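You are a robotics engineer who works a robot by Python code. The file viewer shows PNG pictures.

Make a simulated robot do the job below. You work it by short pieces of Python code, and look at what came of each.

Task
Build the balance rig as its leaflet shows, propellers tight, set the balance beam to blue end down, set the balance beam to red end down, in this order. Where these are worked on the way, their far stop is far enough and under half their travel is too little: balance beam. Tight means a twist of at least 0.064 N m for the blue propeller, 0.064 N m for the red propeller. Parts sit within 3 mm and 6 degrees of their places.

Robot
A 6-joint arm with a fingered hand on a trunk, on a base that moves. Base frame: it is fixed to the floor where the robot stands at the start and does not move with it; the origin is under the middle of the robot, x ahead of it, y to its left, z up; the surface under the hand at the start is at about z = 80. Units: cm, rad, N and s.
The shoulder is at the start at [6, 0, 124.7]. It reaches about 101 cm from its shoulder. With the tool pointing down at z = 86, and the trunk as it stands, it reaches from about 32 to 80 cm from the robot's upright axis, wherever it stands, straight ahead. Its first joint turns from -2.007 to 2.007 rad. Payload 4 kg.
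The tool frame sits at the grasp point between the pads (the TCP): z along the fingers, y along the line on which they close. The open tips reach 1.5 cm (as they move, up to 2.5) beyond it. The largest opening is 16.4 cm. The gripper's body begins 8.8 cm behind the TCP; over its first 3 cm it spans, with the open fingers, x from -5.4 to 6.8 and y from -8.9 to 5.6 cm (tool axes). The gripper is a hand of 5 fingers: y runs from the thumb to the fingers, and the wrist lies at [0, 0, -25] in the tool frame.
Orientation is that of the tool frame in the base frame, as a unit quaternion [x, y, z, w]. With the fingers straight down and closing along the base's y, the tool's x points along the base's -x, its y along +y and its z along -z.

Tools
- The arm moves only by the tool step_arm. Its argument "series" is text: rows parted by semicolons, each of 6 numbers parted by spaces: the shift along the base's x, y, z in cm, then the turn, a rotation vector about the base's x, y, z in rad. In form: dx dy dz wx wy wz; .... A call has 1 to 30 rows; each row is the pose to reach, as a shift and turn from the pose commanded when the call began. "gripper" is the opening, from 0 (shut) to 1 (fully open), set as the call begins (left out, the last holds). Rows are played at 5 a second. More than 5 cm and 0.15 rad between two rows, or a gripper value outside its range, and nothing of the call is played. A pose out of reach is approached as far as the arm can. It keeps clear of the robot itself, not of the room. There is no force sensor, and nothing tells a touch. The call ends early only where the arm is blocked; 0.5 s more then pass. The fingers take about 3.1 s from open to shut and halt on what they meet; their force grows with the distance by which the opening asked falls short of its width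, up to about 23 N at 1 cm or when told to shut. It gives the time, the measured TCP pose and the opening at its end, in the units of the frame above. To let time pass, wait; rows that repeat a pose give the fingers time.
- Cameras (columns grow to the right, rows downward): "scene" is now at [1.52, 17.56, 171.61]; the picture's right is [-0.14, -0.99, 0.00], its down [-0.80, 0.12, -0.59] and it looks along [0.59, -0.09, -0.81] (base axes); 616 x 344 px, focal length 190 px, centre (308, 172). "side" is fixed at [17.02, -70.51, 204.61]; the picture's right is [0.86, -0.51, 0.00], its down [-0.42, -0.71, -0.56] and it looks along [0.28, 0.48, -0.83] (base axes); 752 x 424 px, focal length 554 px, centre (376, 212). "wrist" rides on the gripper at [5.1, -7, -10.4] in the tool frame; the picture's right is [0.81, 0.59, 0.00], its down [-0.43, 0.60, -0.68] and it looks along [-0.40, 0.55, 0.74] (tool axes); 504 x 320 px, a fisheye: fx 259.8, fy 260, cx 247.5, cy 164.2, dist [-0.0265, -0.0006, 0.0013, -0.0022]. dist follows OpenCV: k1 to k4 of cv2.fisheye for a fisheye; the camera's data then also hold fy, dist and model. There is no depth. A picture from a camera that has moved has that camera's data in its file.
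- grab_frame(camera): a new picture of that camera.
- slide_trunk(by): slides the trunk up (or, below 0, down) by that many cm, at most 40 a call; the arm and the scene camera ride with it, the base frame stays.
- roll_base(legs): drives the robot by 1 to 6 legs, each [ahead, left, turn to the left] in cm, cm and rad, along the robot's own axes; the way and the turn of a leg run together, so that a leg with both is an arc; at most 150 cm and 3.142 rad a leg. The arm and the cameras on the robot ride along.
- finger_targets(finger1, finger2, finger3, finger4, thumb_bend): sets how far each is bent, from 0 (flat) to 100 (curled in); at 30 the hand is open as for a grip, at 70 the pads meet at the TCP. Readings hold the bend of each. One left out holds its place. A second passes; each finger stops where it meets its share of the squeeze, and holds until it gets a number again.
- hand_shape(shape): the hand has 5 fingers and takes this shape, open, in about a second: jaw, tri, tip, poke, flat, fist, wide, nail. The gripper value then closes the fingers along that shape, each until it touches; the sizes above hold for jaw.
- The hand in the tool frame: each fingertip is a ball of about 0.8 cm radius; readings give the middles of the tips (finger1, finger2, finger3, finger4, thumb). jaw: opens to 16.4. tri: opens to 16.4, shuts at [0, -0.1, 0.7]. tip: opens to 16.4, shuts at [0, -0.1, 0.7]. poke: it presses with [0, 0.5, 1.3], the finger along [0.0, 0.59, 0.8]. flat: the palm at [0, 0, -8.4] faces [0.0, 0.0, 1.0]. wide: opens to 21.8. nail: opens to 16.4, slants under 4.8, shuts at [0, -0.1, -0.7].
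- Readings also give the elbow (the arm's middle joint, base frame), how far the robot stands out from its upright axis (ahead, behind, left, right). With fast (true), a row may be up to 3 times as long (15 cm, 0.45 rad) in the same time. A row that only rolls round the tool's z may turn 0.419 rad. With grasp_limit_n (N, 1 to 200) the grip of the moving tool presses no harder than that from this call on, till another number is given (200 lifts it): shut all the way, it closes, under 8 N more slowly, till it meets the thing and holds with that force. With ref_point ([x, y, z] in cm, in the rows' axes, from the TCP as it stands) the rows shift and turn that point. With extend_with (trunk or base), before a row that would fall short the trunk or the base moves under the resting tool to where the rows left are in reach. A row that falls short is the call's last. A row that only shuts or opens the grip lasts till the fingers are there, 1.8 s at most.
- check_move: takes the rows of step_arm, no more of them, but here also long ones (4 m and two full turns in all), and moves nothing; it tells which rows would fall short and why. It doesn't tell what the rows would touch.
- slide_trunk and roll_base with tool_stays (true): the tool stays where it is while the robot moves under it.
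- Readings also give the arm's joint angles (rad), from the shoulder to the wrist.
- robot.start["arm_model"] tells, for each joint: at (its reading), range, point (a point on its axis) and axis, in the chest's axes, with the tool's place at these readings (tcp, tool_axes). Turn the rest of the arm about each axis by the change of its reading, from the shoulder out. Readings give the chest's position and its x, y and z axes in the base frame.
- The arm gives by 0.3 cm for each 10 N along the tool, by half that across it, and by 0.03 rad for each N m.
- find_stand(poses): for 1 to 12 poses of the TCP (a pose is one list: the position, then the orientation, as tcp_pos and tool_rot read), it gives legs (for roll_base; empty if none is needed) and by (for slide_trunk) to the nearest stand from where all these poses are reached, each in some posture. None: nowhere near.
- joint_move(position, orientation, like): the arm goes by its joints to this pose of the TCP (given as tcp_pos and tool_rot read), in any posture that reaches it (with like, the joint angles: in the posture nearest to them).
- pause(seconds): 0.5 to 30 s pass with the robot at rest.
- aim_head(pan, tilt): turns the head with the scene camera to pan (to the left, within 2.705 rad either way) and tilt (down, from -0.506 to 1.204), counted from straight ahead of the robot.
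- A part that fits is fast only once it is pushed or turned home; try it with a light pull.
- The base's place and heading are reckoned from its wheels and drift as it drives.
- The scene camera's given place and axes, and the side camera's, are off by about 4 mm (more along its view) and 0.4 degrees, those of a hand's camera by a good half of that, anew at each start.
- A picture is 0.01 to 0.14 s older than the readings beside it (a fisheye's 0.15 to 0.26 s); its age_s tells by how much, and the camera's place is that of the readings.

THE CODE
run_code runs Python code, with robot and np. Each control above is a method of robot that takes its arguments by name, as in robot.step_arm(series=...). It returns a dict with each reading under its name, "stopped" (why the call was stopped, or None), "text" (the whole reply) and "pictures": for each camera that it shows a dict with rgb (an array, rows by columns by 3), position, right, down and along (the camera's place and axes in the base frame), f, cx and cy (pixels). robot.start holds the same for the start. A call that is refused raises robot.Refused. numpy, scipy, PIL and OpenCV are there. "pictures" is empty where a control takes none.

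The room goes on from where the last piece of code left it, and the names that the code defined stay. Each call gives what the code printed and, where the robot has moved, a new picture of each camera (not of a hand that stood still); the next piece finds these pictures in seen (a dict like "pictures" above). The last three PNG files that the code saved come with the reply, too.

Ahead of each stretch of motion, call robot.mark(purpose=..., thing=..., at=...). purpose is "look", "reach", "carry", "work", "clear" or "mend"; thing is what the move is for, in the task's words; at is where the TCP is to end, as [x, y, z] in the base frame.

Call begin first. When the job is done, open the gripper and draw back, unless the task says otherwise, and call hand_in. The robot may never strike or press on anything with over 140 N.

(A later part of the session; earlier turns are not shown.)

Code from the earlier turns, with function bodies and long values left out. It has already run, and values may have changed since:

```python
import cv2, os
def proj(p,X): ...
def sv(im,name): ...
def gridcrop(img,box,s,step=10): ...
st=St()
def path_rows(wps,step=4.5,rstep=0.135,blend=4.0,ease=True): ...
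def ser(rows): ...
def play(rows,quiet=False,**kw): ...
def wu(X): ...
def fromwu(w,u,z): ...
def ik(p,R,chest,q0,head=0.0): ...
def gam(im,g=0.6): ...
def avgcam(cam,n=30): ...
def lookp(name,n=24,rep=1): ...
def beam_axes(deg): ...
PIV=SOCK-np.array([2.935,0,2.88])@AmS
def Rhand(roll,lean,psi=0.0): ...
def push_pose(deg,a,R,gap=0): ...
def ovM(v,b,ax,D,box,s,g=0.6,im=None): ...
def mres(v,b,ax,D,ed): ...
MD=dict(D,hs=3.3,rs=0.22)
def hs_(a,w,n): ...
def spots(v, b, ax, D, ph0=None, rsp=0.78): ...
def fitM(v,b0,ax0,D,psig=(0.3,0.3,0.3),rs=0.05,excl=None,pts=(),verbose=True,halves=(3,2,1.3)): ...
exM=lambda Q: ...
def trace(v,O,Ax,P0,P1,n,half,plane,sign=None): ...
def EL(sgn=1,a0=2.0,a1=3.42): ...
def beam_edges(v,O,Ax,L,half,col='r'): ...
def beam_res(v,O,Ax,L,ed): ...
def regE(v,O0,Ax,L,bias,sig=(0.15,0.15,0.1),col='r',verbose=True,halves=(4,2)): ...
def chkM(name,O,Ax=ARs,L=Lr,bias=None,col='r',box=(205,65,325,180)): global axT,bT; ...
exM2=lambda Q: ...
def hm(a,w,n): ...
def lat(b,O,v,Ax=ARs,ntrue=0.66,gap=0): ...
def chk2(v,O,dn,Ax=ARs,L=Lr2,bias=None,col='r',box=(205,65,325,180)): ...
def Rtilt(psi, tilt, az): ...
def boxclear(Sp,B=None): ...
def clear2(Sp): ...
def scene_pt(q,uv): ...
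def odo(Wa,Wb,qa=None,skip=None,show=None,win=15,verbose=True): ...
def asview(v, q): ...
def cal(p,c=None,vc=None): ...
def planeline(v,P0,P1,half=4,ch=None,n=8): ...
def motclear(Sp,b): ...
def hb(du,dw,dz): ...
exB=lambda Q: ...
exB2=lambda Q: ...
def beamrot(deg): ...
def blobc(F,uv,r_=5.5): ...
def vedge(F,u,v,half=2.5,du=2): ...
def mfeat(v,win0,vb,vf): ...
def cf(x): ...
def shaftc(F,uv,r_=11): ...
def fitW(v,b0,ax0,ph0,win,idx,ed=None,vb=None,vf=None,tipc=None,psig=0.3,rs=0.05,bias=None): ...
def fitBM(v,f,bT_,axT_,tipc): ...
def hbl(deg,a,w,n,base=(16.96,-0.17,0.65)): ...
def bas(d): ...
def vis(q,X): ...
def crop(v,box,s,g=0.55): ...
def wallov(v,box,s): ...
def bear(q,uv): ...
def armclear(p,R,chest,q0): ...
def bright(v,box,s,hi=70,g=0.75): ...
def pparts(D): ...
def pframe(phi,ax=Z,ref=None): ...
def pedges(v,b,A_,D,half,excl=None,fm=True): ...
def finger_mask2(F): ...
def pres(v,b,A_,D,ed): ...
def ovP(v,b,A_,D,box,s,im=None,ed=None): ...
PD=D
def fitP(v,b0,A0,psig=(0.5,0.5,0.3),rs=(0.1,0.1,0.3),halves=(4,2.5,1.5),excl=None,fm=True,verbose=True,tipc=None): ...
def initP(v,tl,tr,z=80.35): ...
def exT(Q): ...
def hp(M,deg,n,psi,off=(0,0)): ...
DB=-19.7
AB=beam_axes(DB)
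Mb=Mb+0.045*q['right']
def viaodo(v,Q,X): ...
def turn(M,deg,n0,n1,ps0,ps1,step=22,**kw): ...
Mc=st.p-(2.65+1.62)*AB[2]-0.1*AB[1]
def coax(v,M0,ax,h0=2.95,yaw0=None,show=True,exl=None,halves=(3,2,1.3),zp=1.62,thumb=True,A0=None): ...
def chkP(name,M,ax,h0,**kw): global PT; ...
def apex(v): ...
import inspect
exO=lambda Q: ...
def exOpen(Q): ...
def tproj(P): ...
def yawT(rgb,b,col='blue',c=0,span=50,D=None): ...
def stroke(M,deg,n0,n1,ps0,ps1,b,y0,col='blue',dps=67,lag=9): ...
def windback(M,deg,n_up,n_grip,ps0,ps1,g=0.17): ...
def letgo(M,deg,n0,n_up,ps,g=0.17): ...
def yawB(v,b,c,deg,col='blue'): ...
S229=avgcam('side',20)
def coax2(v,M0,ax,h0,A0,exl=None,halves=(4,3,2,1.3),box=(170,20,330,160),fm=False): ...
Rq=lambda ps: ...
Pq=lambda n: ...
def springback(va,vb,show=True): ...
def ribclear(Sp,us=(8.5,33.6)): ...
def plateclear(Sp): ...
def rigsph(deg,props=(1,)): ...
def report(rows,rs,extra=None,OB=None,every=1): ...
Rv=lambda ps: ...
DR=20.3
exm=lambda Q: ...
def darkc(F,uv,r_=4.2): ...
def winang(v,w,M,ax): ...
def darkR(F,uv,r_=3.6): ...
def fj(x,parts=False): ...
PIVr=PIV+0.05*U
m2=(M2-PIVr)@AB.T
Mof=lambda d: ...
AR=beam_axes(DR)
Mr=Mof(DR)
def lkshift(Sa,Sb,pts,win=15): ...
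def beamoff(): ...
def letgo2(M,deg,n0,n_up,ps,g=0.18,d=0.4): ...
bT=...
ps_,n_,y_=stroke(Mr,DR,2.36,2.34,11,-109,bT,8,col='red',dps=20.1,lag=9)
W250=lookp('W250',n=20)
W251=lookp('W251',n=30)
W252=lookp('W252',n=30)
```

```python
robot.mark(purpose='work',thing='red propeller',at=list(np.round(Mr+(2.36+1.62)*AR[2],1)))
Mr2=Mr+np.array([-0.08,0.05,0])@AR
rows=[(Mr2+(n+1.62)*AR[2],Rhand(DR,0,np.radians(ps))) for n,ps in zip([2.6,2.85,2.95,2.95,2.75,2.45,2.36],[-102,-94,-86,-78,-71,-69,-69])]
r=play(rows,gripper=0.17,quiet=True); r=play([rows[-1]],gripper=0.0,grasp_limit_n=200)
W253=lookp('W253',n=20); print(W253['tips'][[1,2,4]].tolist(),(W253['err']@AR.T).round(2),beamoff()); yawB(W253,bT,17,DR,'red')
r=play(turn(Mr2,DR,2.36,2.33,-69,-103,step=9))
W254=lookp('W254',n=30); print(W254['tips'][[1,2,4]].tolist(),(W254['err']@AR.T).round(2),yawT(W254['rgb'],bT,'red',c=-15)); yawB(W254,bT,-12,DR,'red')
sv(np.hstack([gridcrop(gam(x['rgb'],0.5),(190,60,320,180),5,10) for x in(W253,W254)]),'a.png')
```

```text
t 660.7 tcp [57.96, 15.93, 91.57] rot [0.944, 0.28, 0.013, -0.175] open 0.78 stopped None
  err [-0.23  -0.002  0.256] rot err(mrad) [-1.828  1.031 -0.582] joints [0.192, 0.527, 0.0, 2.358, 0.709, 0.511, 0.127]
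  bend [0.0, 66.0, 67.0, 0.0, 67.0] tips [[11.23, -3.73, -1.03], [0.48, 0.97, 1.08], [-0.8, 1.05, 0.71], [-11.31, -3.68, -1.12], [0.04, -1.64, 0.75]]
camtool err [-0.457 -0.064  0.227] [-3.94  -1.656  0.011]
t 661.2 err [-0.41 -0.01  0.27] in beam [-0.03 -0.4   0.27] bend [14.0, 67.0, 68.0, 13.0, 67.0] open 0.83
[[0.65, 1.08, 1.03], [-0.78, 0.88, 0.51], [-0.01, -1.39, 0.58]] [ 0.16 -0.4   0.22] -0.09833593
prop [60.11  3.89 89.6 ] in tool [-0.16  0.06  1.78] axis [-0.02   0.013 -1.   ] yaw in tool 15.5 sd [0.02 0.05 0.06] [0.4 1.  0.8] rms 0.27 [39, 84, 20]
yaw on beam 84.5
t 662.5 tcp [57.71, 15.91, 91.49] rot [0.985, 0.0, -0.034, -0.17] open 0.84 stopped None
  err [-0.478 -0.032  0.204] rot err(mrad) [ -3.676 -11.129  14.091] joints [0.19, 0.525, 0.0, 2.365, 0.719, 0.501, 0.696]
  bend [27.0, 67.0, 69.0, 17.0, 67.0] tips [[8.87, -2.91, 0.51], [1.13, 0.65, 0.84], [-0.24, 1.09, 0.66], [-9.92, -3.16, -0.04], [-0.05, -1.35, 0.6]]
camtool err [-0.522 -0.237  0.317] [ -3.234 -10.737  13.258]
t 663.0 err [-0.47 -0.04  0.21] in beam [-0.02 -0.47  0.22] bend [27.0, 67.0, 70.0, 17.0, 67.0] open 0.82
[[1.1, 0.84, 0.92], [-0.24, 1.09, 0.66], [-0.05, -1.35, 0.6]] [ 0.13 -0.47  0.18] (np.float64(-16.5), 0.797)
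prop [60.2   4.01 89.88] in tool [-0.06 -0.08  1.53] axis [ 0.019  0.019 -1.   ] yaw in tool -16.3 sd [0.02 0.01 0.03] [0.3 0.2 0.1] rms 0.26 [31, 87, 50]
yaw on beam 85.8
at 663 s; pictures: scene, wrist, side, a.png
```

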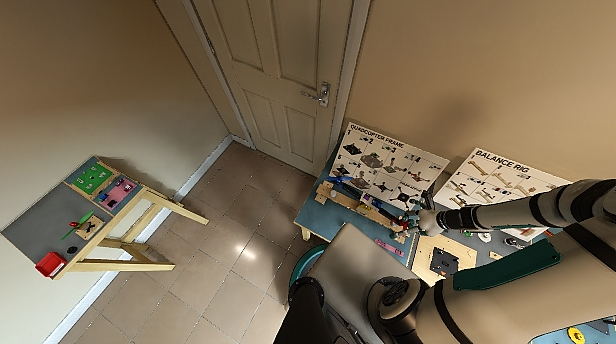

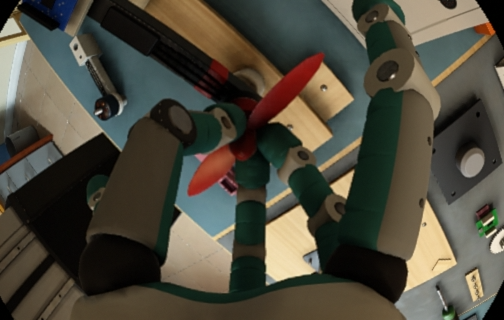

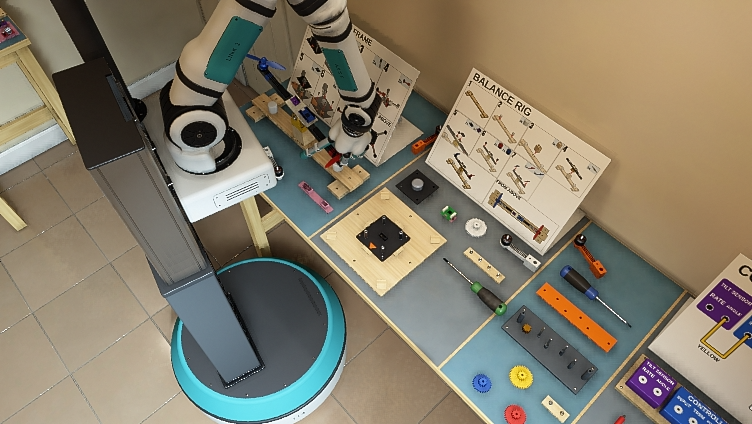

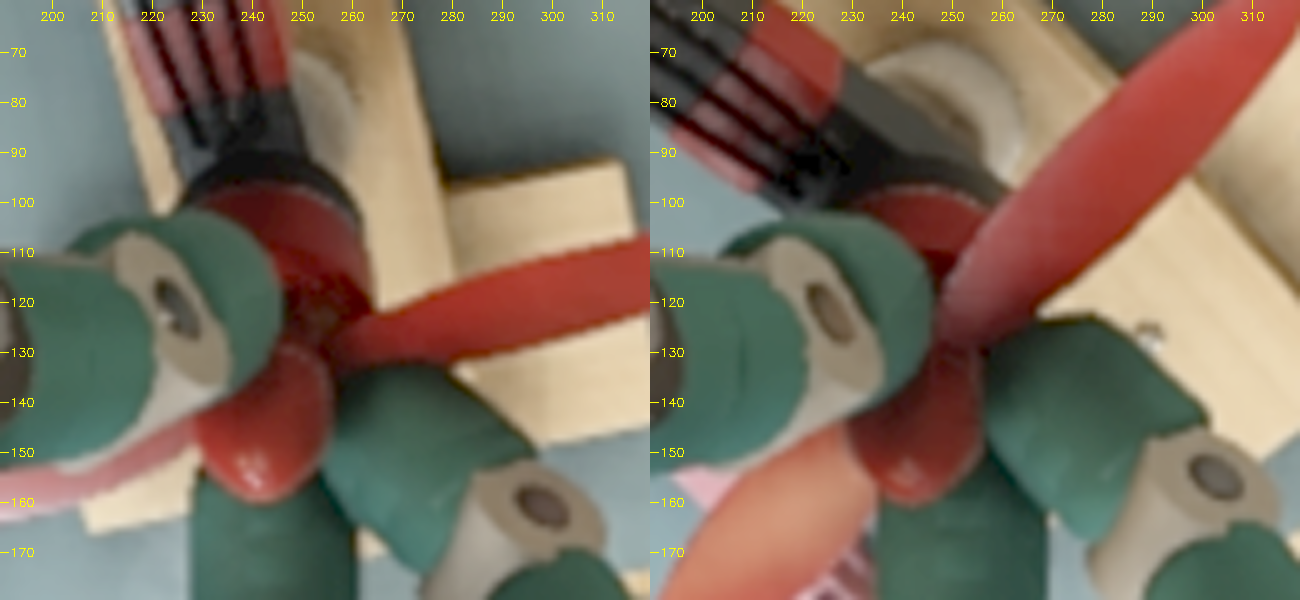

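```python
robot.mark(purpose='clear',thing='red propeller',at=list(np.round(Mr2+(7+1.62)*AR[2],1)))
r=play([(st.p,st.R)],gripper=0.15)
W255=lookp('W255',n=30); print((W255['err']@AR.T).round(2),W255['tips'][[1,2,4]].round(2).tolist())
rt=springback(W254,W255,show=False); yawB(W255,bT,-16,DR,'red'); print(beamoff())
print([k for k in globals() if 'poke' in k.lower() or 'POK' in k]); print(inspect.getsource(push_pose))
```

```text
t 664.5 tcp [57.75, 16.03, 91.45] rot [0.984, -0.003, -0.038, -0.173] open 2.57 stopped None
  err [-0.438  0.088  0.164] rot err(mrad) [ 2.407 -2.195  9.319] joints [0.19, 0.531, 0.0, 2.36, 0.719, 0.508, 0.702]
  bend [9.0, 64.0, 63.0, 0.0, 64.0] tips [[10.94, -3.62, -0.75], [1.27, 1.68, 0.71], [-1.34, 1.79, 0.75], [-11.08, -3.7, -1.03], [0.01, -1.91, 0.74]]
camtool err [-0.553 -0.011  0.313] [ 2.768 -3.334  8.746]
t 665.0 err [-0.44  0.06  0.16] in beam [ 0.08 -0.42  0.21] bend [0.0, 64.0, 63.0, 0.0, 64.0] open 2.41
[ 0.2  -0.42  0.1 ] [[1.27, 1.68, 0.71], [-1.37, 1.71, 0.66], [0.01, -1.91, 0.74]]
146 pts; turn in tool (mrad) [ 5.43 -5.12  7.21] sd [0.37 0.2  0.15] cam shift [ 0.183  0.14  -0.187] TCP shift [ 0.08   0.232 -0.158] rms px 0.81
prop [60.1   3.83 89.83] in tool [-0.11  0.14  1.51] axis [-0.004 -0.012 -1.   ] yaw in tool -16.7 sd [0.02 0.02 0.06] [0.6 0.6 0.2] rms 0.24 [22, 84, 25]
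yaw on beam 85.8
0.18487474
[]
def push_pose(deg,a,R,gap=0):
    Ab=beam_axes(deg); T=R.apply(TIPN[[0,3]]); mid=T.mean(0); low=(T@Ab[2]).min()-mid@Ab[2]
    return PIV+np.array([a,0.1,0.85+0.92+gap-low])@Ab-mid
at 665 s; pictures: scene, wrist, side
```

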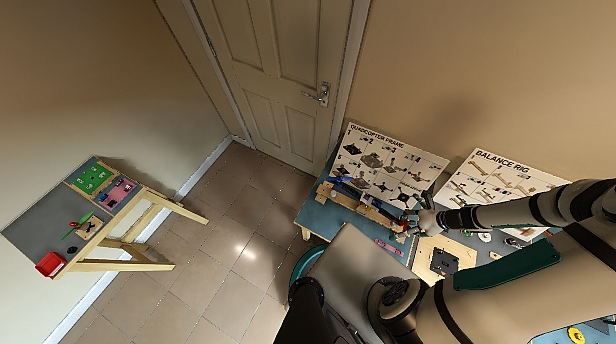

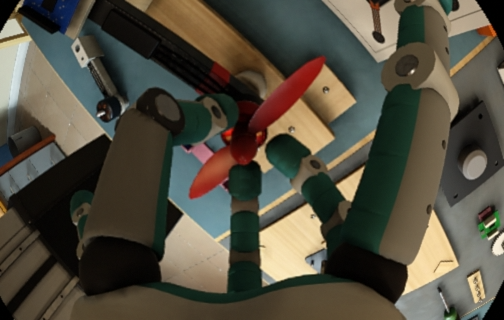

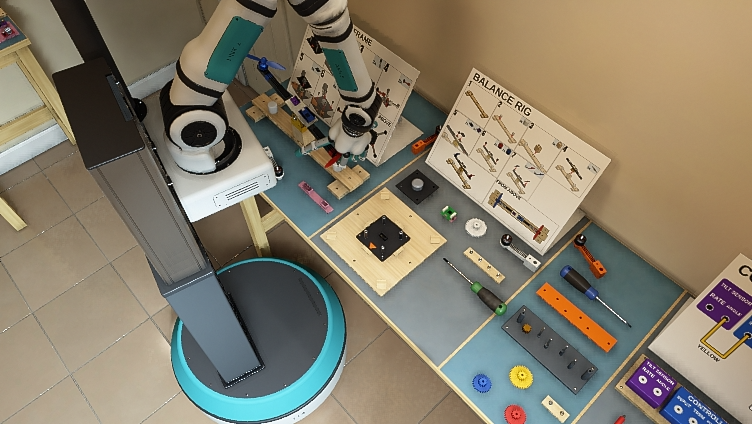

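```python
YR=86
Rr0=lambda d,ps:Rhand(d,0,np.radians(ps))
wps=[(Mr2+(5.2+1.62)*AR[2],Rr0(DR,-103)),(fromwu(59.5,5,101),Rr0(14,-80)),(fromwu(59,14,107),Rr0(6,-35)),(fromwu(59,22,109),Rr0(0,0))]
rows=path_rows(wps,step=4.0,rstep=0.145,blend=2.5)
report(rows,[11.8,2.2,2.2,11.8,2.0],OB=rigsph(DR,props=(1,-1)),every=2)
```

```text
0 [60.2  2.8 93.3] True wall 27.8 quad 4.5 rib 6.2 plate 13.4 tab 11.1 | arm 34.8 21.7 | rig 0.6 q [0.21 0.65 0.55 0.77]
2 [59.8  4.1 98.6] True wall 28.9 quad 8.4 rib 8.4 plate 18.4 tab 16.6 | arm 35.5 24.9 | rig 4.4 q [0.13 0.48 0.6  0.77]
4 [ 59.4   6.4 102. ] True wall 30.7 quad 11.8 rib 12.5 plate 21.7 tab 20.1 | arm 36.1 27.5 | rig 8.0 q [0.03 0.37 0.63 0.72]
6 [ 59.2   9.5 104. ] True wall 33.0 quad 14.9 rib 17.3 plate 23.6 tab 22.2 | arm 36.4 29.3 | rig 10.1 q [-0.1   0.28  0.66  0.66]
8 [ 59.1  12.6 106.1] True wall 35.1 quad 18.3 rib 18.5 plate 25.7 tab 24.3 | arm 37.1 31.3 | rig 9.1 q [-0.24  0.2   0.69  0.6 ]
10 [ 59.   15.9 107.5] True wall 35.3 quad 19.2 rib 20.6 plate 27.1 tab 25.9 | arm 37.3 32.2 | rig 7.9 q [-0.38  0.12  0.72  0.54]
12 [ 59.   19.4 108.4] True wall 35.7 quad 20.0 rib 21.9 plate 28.0 tab 26.8 | arm 36.9 32.7 | rig 6.4 q [-0.52  0.05  0.75  0.46]
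14 [ 59.  22. 109.] True wall 36.2 quad 20.8 rib 22.3 plate 28.7 tab 27.5 | arm 36.9 33.2 | rig 7.0 q [-0.61  0.    0.78  0.4 ]
at 665 s; pictures: none, as the robot has not moved
```

```python
robot.mark(purpose='clear',thing='red propeller',at=list(np.round(fromwu(59,22,109),1)))
r=play(rows)
robot.mark(purpose='reach',thing='balance beam',at=list(np.round(PIV+np.array([12,-0.3,2.5])@AR,1)))
r=robot.hand_shape(shape='poke'); st.last=r; print(r['text'])
W256=lookp('W256',n=30); S256=avgcam('side',30); print(beamoff())
sv(cv2.resize(gam(W256['rgb'],0.6),None,fx=2.5,fy=2.5,interpolation=cv2.INTER_CUBIC),'a.png')
sv(gridcrop(gam(S256['rgb'],0.75),(230,40,390,205),6,10),'b.png')
```

```text
t 668.5 tcp [52.64, 34.11, 109.21] rot [0.625, 0.781, 0.001, 0.001] open 2.42 stopped None
  err [-0.444  0.241  0.21 ] rot err(mrad) [ 0.298 -2.812 10.002] joints [-0.627, -0.045, 0.0, 2.4, 0.0, 0.784, 0.4]
  bend [0.0, 64.0, 64.0, 0.0, 64.0] tips [[11.13, -3.68, -1.08], [1.27, 1.68, 0.71], [-1.23, 1.62, 0.78], [-11.26, -3.62, -1.12], [0.01, -1.91, 0.74]]
time: 670.1
tcp_pos: [52.63, 34.11, 109.2]
tool_rot: [0.626, 0.78, 0.002, 0.0]
opening: 0.0
shape: poke
bend: [75.0, 75.0, 76.0, 77.0, 85.0]
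fingertips: [[2.39, -0.77, -2.8], [1.49, 1.99, -2.77], [-1.64, 2.16, -3.12], [-2.19, -0.67, -2.97], [-0.04, 0.02, 0.62]]
joint angles: [-0.627, -0.045, 0.0, 2.402, 0.002, 0.782, 0.4]
elbow: [26.88, 15.54, 160.18]
trunk travel left (down, up): [-77.5, 21.5]
robot x, y, heading: [18.91, 14.19, -0.002]
stands out: [41.7, 33.5, 30.8, 30.8]
chest position: [19.07, 14.55, 124.64]
chest axes: [[1.0, -0.0074, -0.0004], [0.0074, 1.0, -0.0014], [0.0004, 0.0014, 1.0]]
head pan, tilt: [0.702, 1.1]
camtool err [-0.447  0.086  0.302] [ 2.385 -1.279  8.228]
t 670.6 err [-0.45  0.24  0.2 ] in beam [ 0.24 -0.39  0.3 ] bend [76.0, 75.0, 76.0, 76.0, 84.0] open 0.0
9.214924
at 671 s; pictures: scene, wrist, side, a.png, b.png
```

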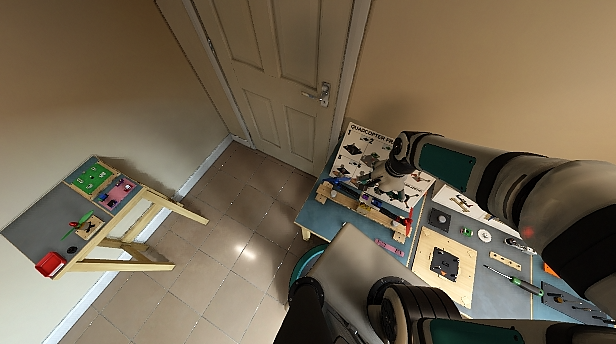

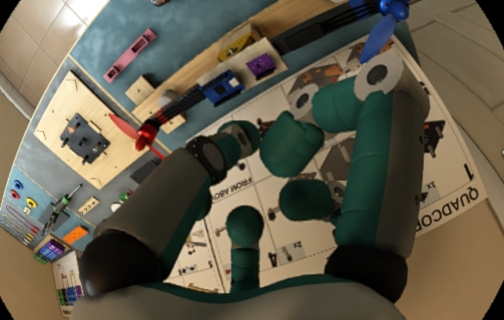

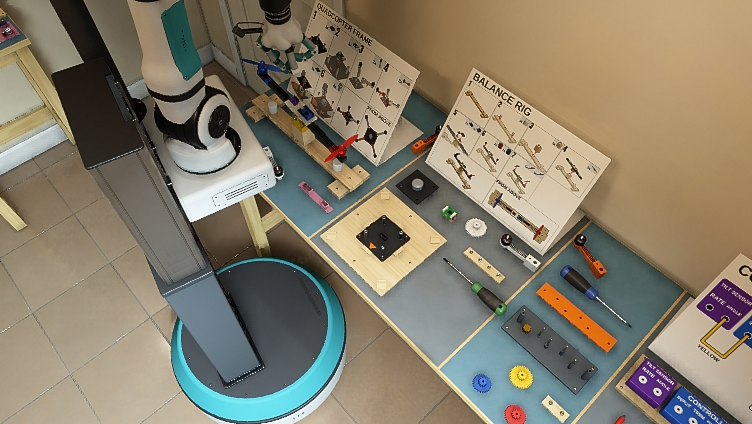

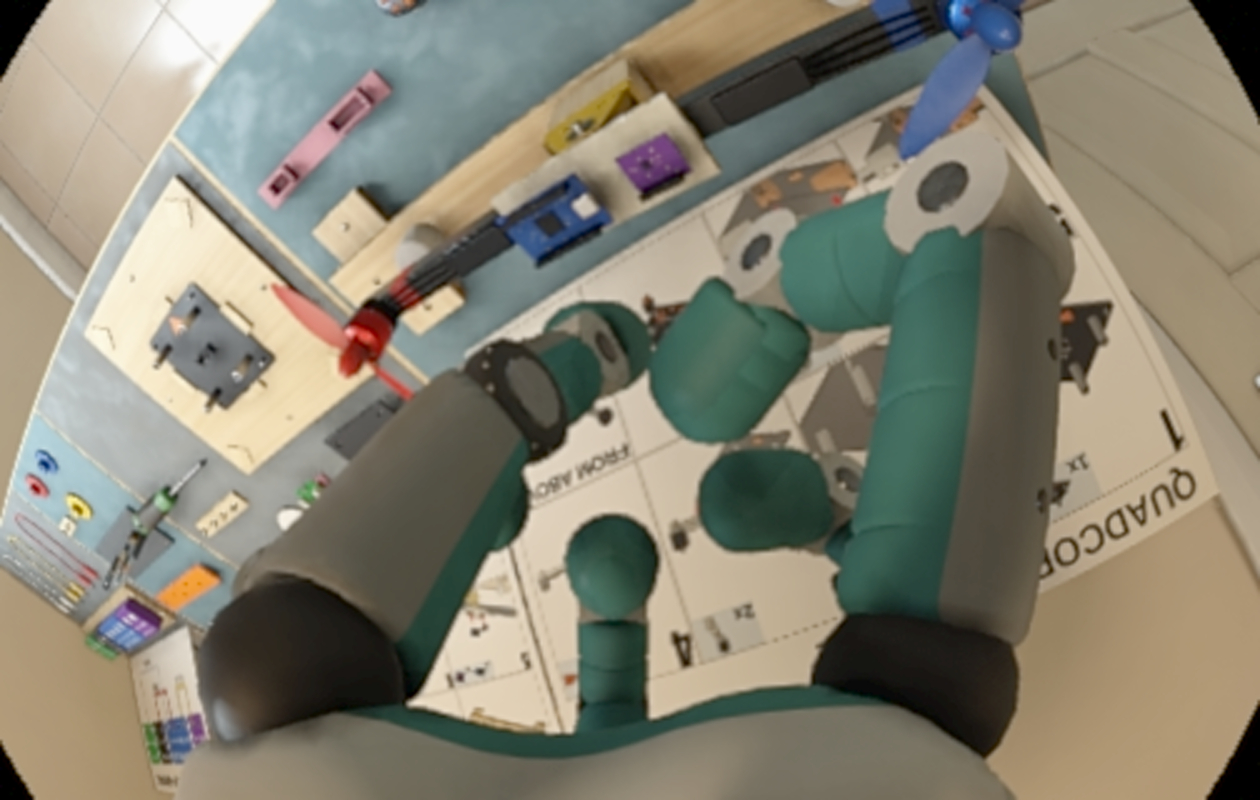

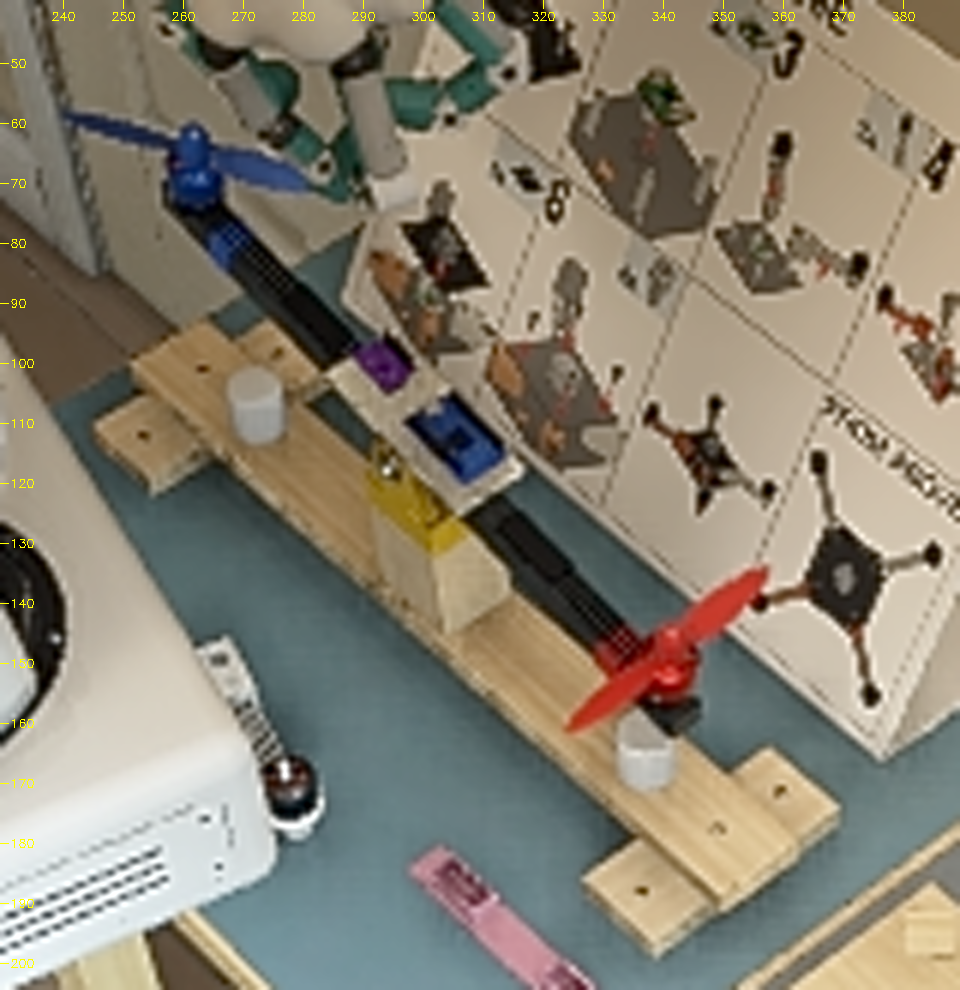

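```python
r=robot.pause(seconds=1.0); st.last=r; print(beamoff())
S257=avgcam('side',30); print(lkshift(S256,S257,[(262,68),(267,80)]))
def fitbeam(v,d0,col,yw0):
    sg=1 if col=='blue' else -1; m=(Mb-PIVr)@AB.T if sg==1 else m2
    Ad=beam_axes(d0); M=PIVr+m@Ad; A_=pframe(0,Ad[2],np.cos(np.radians(yw0))*Ad[0]+np.sin(np.radians(yw0))*Ad[1]); return M,Ad,A_
for d in (12,):
    M,Ad,A_=fitbeam(W256,d,'red',86); box=(90,90,190,180); im=gridcrop(gam(W256['rgb'],0.6),box,7,10); ovM(W256,M,Ad[2],MD,box,7,im=im); ovP(W256,M+2.7*Ad[2],A_,PD,box,7,im=im)
    M,Ad,A_=fitbeam(W256,d,'blue',146); box=(335,0,425,90); im2=gridcrop(gam(W256['rgb'],0.6),box,7,10); ovM(W256,M,Ad[2],MD,box,7,im=im2); ovP(W256,M+2.7*Ad[2],A_,PD,box,7,im=im2)
sv(np.hstack([im,im2]),'a.png')
```

```text
9.242673
[[-0.     0.001]
 [ 0.003  0.005]]
at 672 s; pictures: scene, wrist, side, a.png
```

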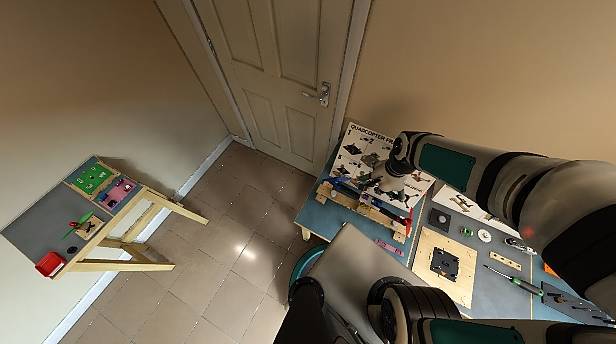

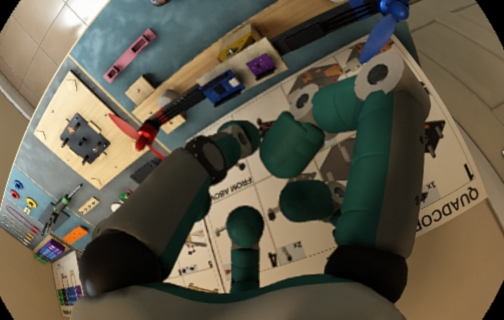

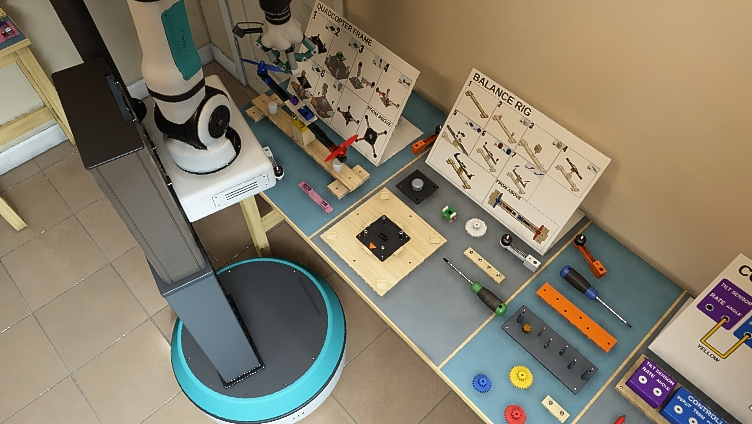

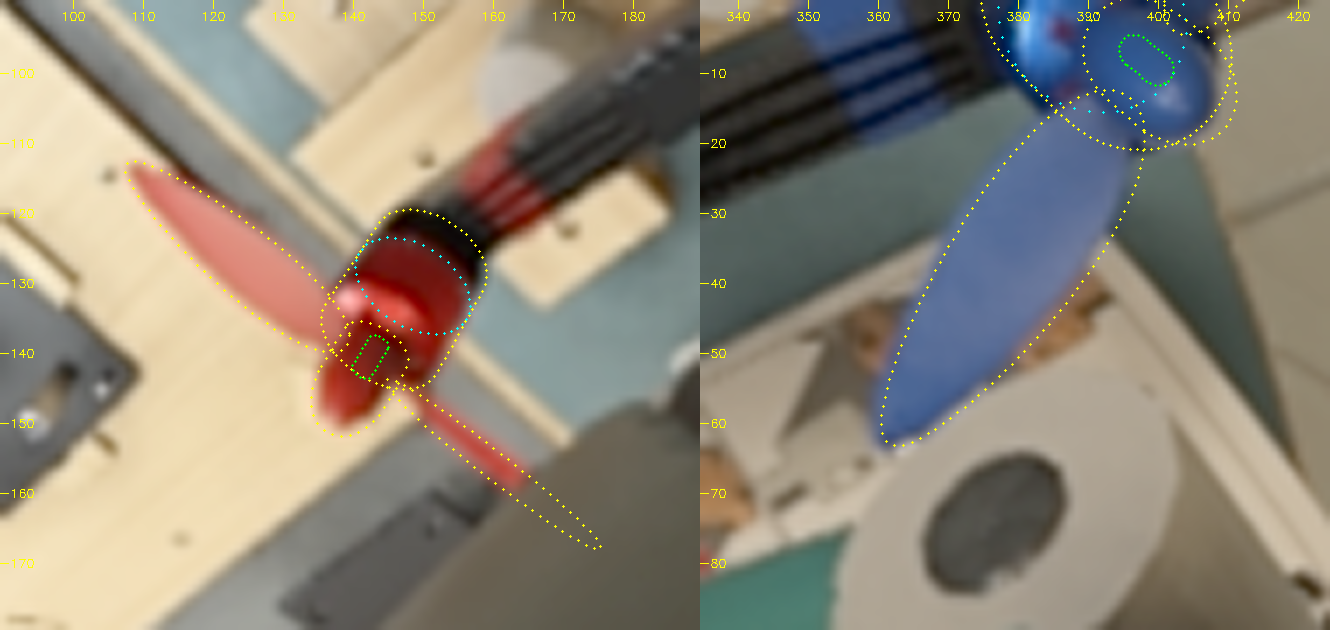

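```python
mb=(Mc-PIVr)@AB.T; mb[1]=-0.5; TIPC=np.array([-0.03,0.02,0.62]); Rp=Rv(0)
def pokeP(sg,d,n):
    m=mb if sg==1 else m2+np.array([-0.05,0.03,0]); Ad=beam_axes(d); return (PIVr+m@Ad+(n+1.62-0.62)*Ad[2]-Rp.apply(TIPC),Rp)
rows=path_rows([(fromwu(59.8,31,107.8),Rp),pokeP(1,19,4.05)],step=3.8,blend=2.5,ease=False)
rows=[(0.5*(st.p+rows[0][0]),Rp)]+rows+[pokeP(1,d,4.05) for d in (15,12,9,5,1,-3,-7,-11,-14.5,-17,-18.7,-19.7)]
qj=np.array(st.last['joint angles']); ch=np.array(st.last['chest position'])
for p,R in rows: qj,ok,_,_=ik(p,R,ch,qj); print(wu(p).round(1),ok,end=' | ')
print(robot.check_move(series=ser(rows))['text'])
q=cal(W256); P=pokeP(1,12,4.24)[0]+Rp.apply(TIPC)-0.8*beam_axes(12)[2]; print(proj(q,P),proj(q,PIVr+mb@beam_axes(12)+(2.7+2.14)*beam_axes(12)[2]))
```

```text
[ 59.2  23.8 108.8] True | [ 59.3  25.5 108.5] True | [ 59.6  29.  108. ] True | [ 59.9  32.2 106.6] True | [ 60.   34.8 104.2] True | [ 60.   35.6 103.2] True | [ 60.   36.1 102.4] True | [ 60.   36.5 101.6] True | [ 60.   37.1 100.5] True | [60.  37.6 99.3] True | [60.  38.  98.2] True | [60.  38.3 96.9] True | [60.  38.5 95.7] True | [60.  38.6 94.6] True | [60.  38.7 93.9] True | [60.  38.7 93.3] True | [60.  38.7 93. ] True | every row is in reach
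fingertips at the last pose, as now bent (base frame): [[48.6, 52.8, 96.4], [51.9, 52.5, 96.3], [52.5, 49.4, 96.4], [49.8, 47.9, 96.4], [50.1, 50.5, 92.6]]
[[404.552  12.457]] [[406.316  13.897]]
at 672 s; pictures: scene, wrist, side
```

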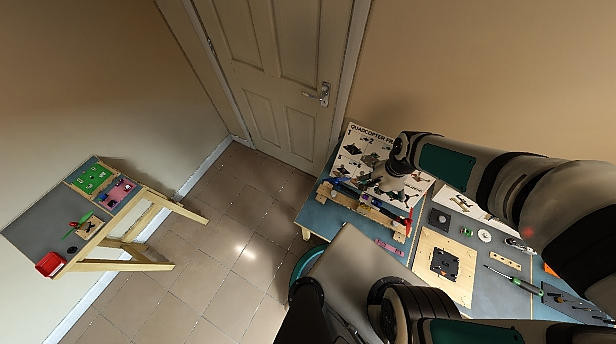

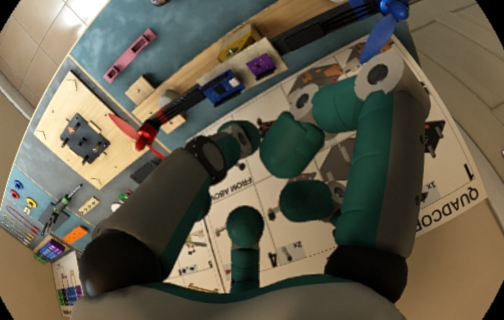

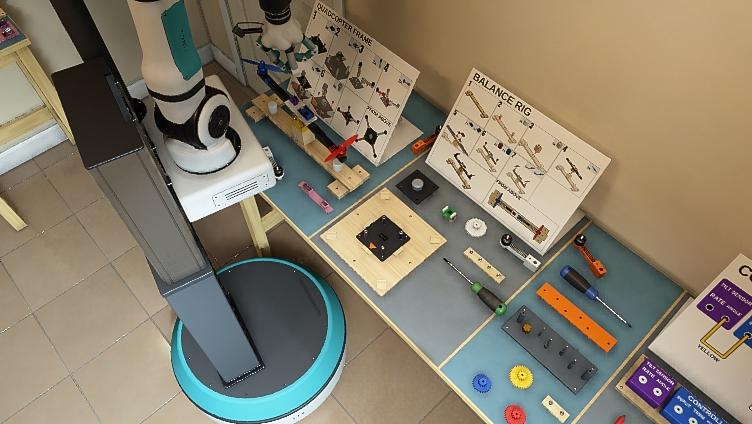

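```python
robot.mark(purpose='reach',thing='balance beam',at=list(np.round(rows[5][0],1)))
r=play(rows[:6],quiet=True)
W258=avgcam('wrist',8); Ad=beam_axes(12); q=cal(W258)
robot.mark(purpose='work',thing='balance beam',at=list(np.round(rows[-1][0],1)))
print('tip to hub axis (a,w,n):',((st.p+Rp.apply(np.array(r['fingertips'])[4])-(PIVr+mb@Ad))@Ad.T).round(2))
sv(gridcrop(gam(W258['rgb'],0.5),(170,40,330,180),6,10),'a.png')
```

```text
tip to hub axis (a,w,n): [-0.3  -0.03  5.92]
at 673 s; pictures: scene, wrist, side, a.png
```

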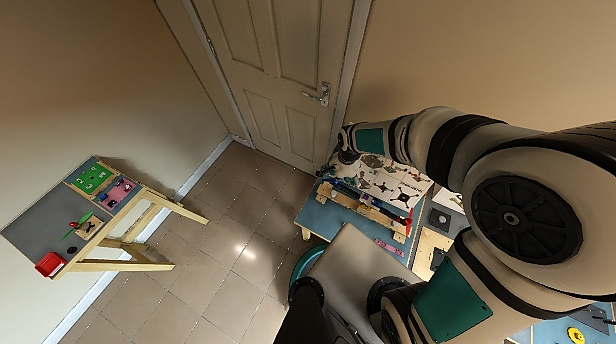

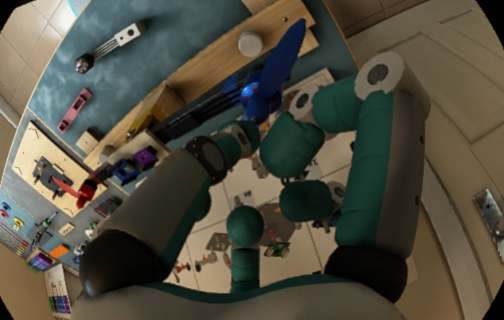

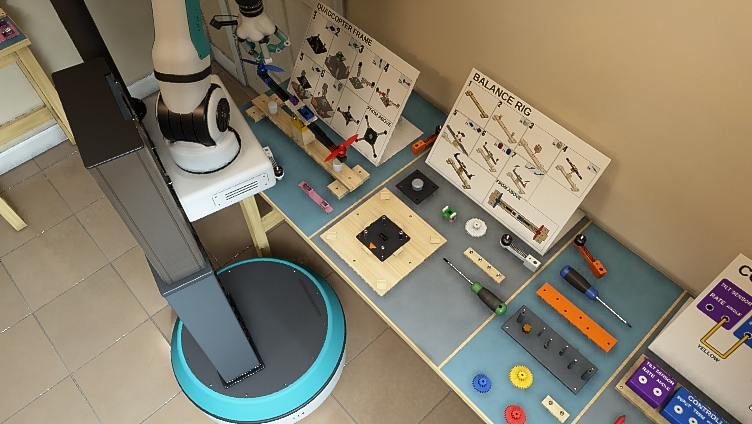

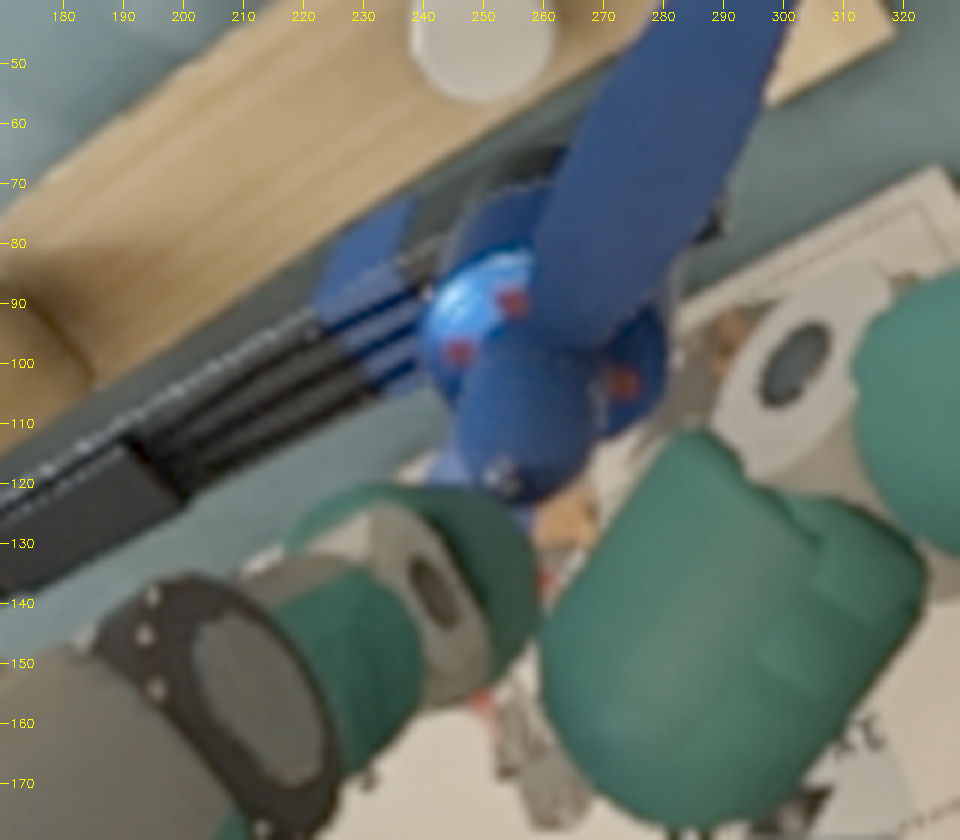

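```python
r=play(rows[6:])
W259=lookp('W259',n=16); S259=avgcam('side',20); print((W259['err']@AB.T).round(2),W259['tips'][4])
g=lambda S:np.clip(S['F'][...,0]*1.0-0.7*S['F'][...,1]+40,0,255).astype(np.uint8)
sv(np.hstack([gridcrop(gam(x['rgb'],0.7),(235,60,365,160),5,10) for x in (S229,S259)]),'b.png')
sv(gridcrop(gam(W259['rgb'],0.5),(170,40,330,180),6,10),'a.png')
```

```text
t 675.9 tcp [49.82, 50.52, 93.75] rot [0.626, 0.78, 0.001, 0.001] open 0.0 stopped None
  err [-0.726  0.128  0.726] rot err(mrad) [ 0.298 -2.812  7.191] joints [-0.976, 0.546, 0.0, 2.117, 0.002, 0.476, 0.749]
  bend [76.0, 75.0, 76.0, 76.0, 83.0] tips [[2.56, -0.87, -3.16], [1.62, 2.23, -3.08], [-1.56, 2.18, -3.2], [-2.55, -0.83, -3.18], [0.01, 0.16, 0.59]]
camtool err [-0.576  0.052  0.741] [2.193 0.989 7.143]
t 676.4 err [-0.72  0.13  0.74] in beam [-0.01 -0.68  0.78] bend [76.0, 75.0, 76.0, 76.0, 84.0] open 0.0
[ 0.01 -0.67  0.79] [-0.02  0.1   0.62]
at 676 s; pictures: scene, wrist, side, b.png, a.png
```

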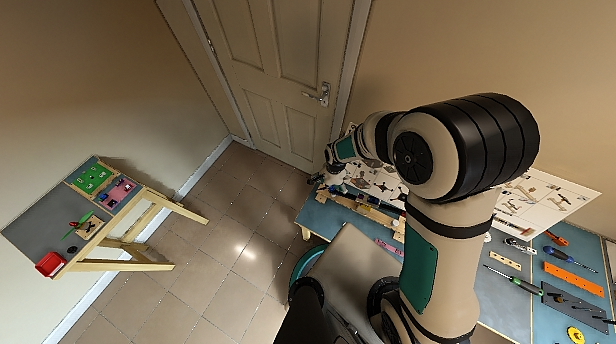

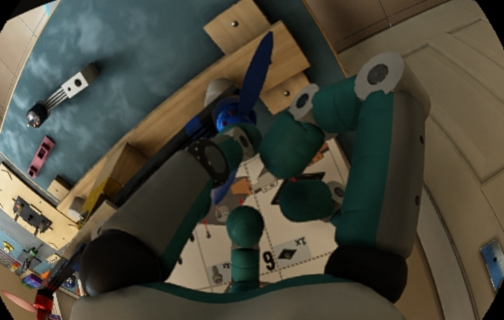

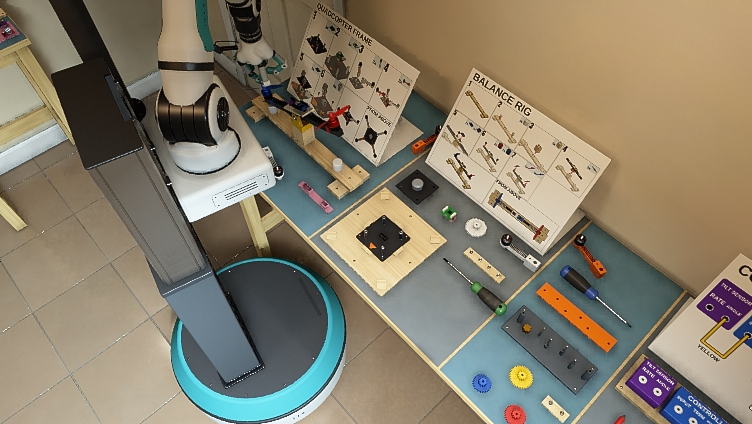

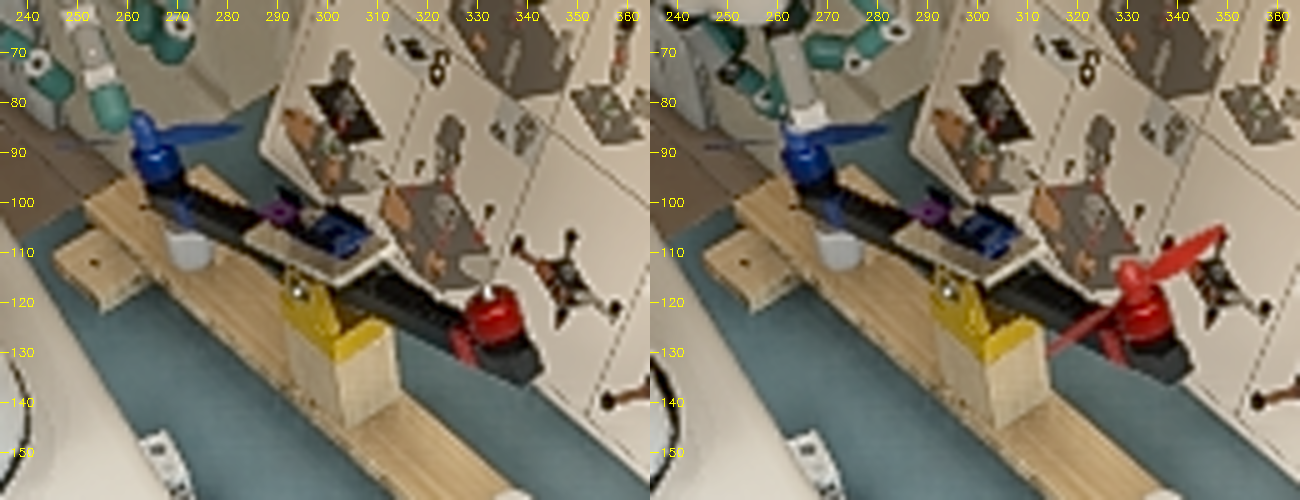

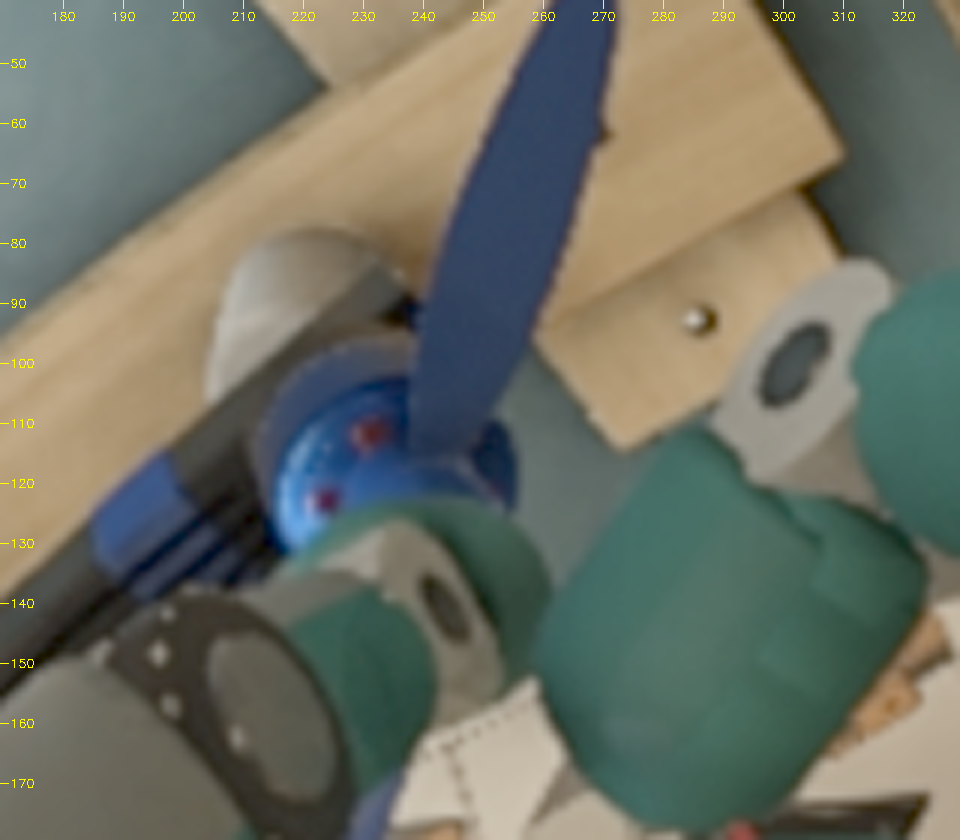

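```python
robot.mark(purpose='clear',thing='balance beam',at=list(np.round(pokeP(1,DB,8)[0],1)))
hov=pokeP(-1,-26,4.4)
rows1=[pokeP(1,DB,4.6),pokeP(1,DB,5.4)]; r=None
p0,R0=st.p.copy(),st.R; st.p=rows1[-1][0].copy()
rows2=path_rows([pokeP(1,DB,8.5),(fromwu(60,30,105),Rp),(fromwu(60,14,109),Rp),(fromwu(60.2,8.8,108.3),Rp),hov],step=4.3,blend=2.5); st.p=p0
rows=rows1+rows2
SpP=np.array([[0,0,0.62,0.9],[0,-1.5,-1.4,1.1],[0,-3.5,-4,1.3]]+[[r_*np.cos(np.radians(a)),r_*np.sin(np.radians(a)),z,1.25] for a in(-18,54,126,198) for r_,z in((2.5,-3),(4.8,-2.6),(7,-4.5))])
OB=rigsph(DB,props=(1,-1))
print([round(float((np.linalg.norm((p+R.apply(SpP[:,:3]))[:,None]-OB[None,:,:3],axis=2)-SpP[:,None,3]-OB[None,:,3]).min()),1) for p,R in rows])
r=play(rows[:4],quiet=True)
robot.mark(purpose='reach',thing='balance beam',at=list(np.round(hov[0],1)))
r=play(rows[4:])
W260=lookp('W260',n=16); S260=avgcam('side',20)
print(lkshift(S229,S260,[(266,90),(272,100),(300,108)]).round(2))
sv(np.hstack([gridcrop(gam(x['rgb'],0.7),(235,60,365,160),5,10) for x in (S229,S260)]),'b.png')
box=(170,40,330,180); im=gridcrop(gam(W260['rgb'],0.5),box,6,10); M,Ad,A_=fitbeam(W260,DB,'red',86); ovM(W260,M,Ad[2],MD,box,6,im=im); ovP(W260,M+2.7*Ad[2],A_,PD,box,6,im=im); sv(im,'a.png')
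```

```text
[-0.1, 0.7, 2.9, 6.0, 8.5, 9.5, 9.4, 9.5, 8.2, 6.8, 3.4, 1.6]
t 679.8 tcp [56.46, 21.06, 106.24] rot [0.626, 0.78, 0.002, -0.002] open 0.0 stopped None
  err [-0.602  0.052  0.074] rot err(mrad) [5.625 0.596 7.191] joints [-0.213, -0.016, 0.0, 2.47, 0.005, 0.688, -0.017]
  bend [76.0, 75.0, 76.0, 76.0, 84.0] tips [[2.56, -0.87, -3.16], [1.62, 2.23, -3.08], [-1.56, 2.18, -3.2], [-2.55, -0.83, -3.18], [0.08, -0.07, 0.67]]
camtool err [-0.43  -0.049  0.192] [ 4.141 -2.941  7.775]
t 680.3 err [-0.58  0.07  0.09] in beam [ 0.15 -0.55  0.16] bend [76.0, 75.0, 76.0, 76.0, 84.0] open 0.0
[[ 0.07  0.07]
 [ 0.02  0.  ]
 [-0.02  0.03]]
at 680 s; pictures: scene, wrist, side, b.png, a.png
```

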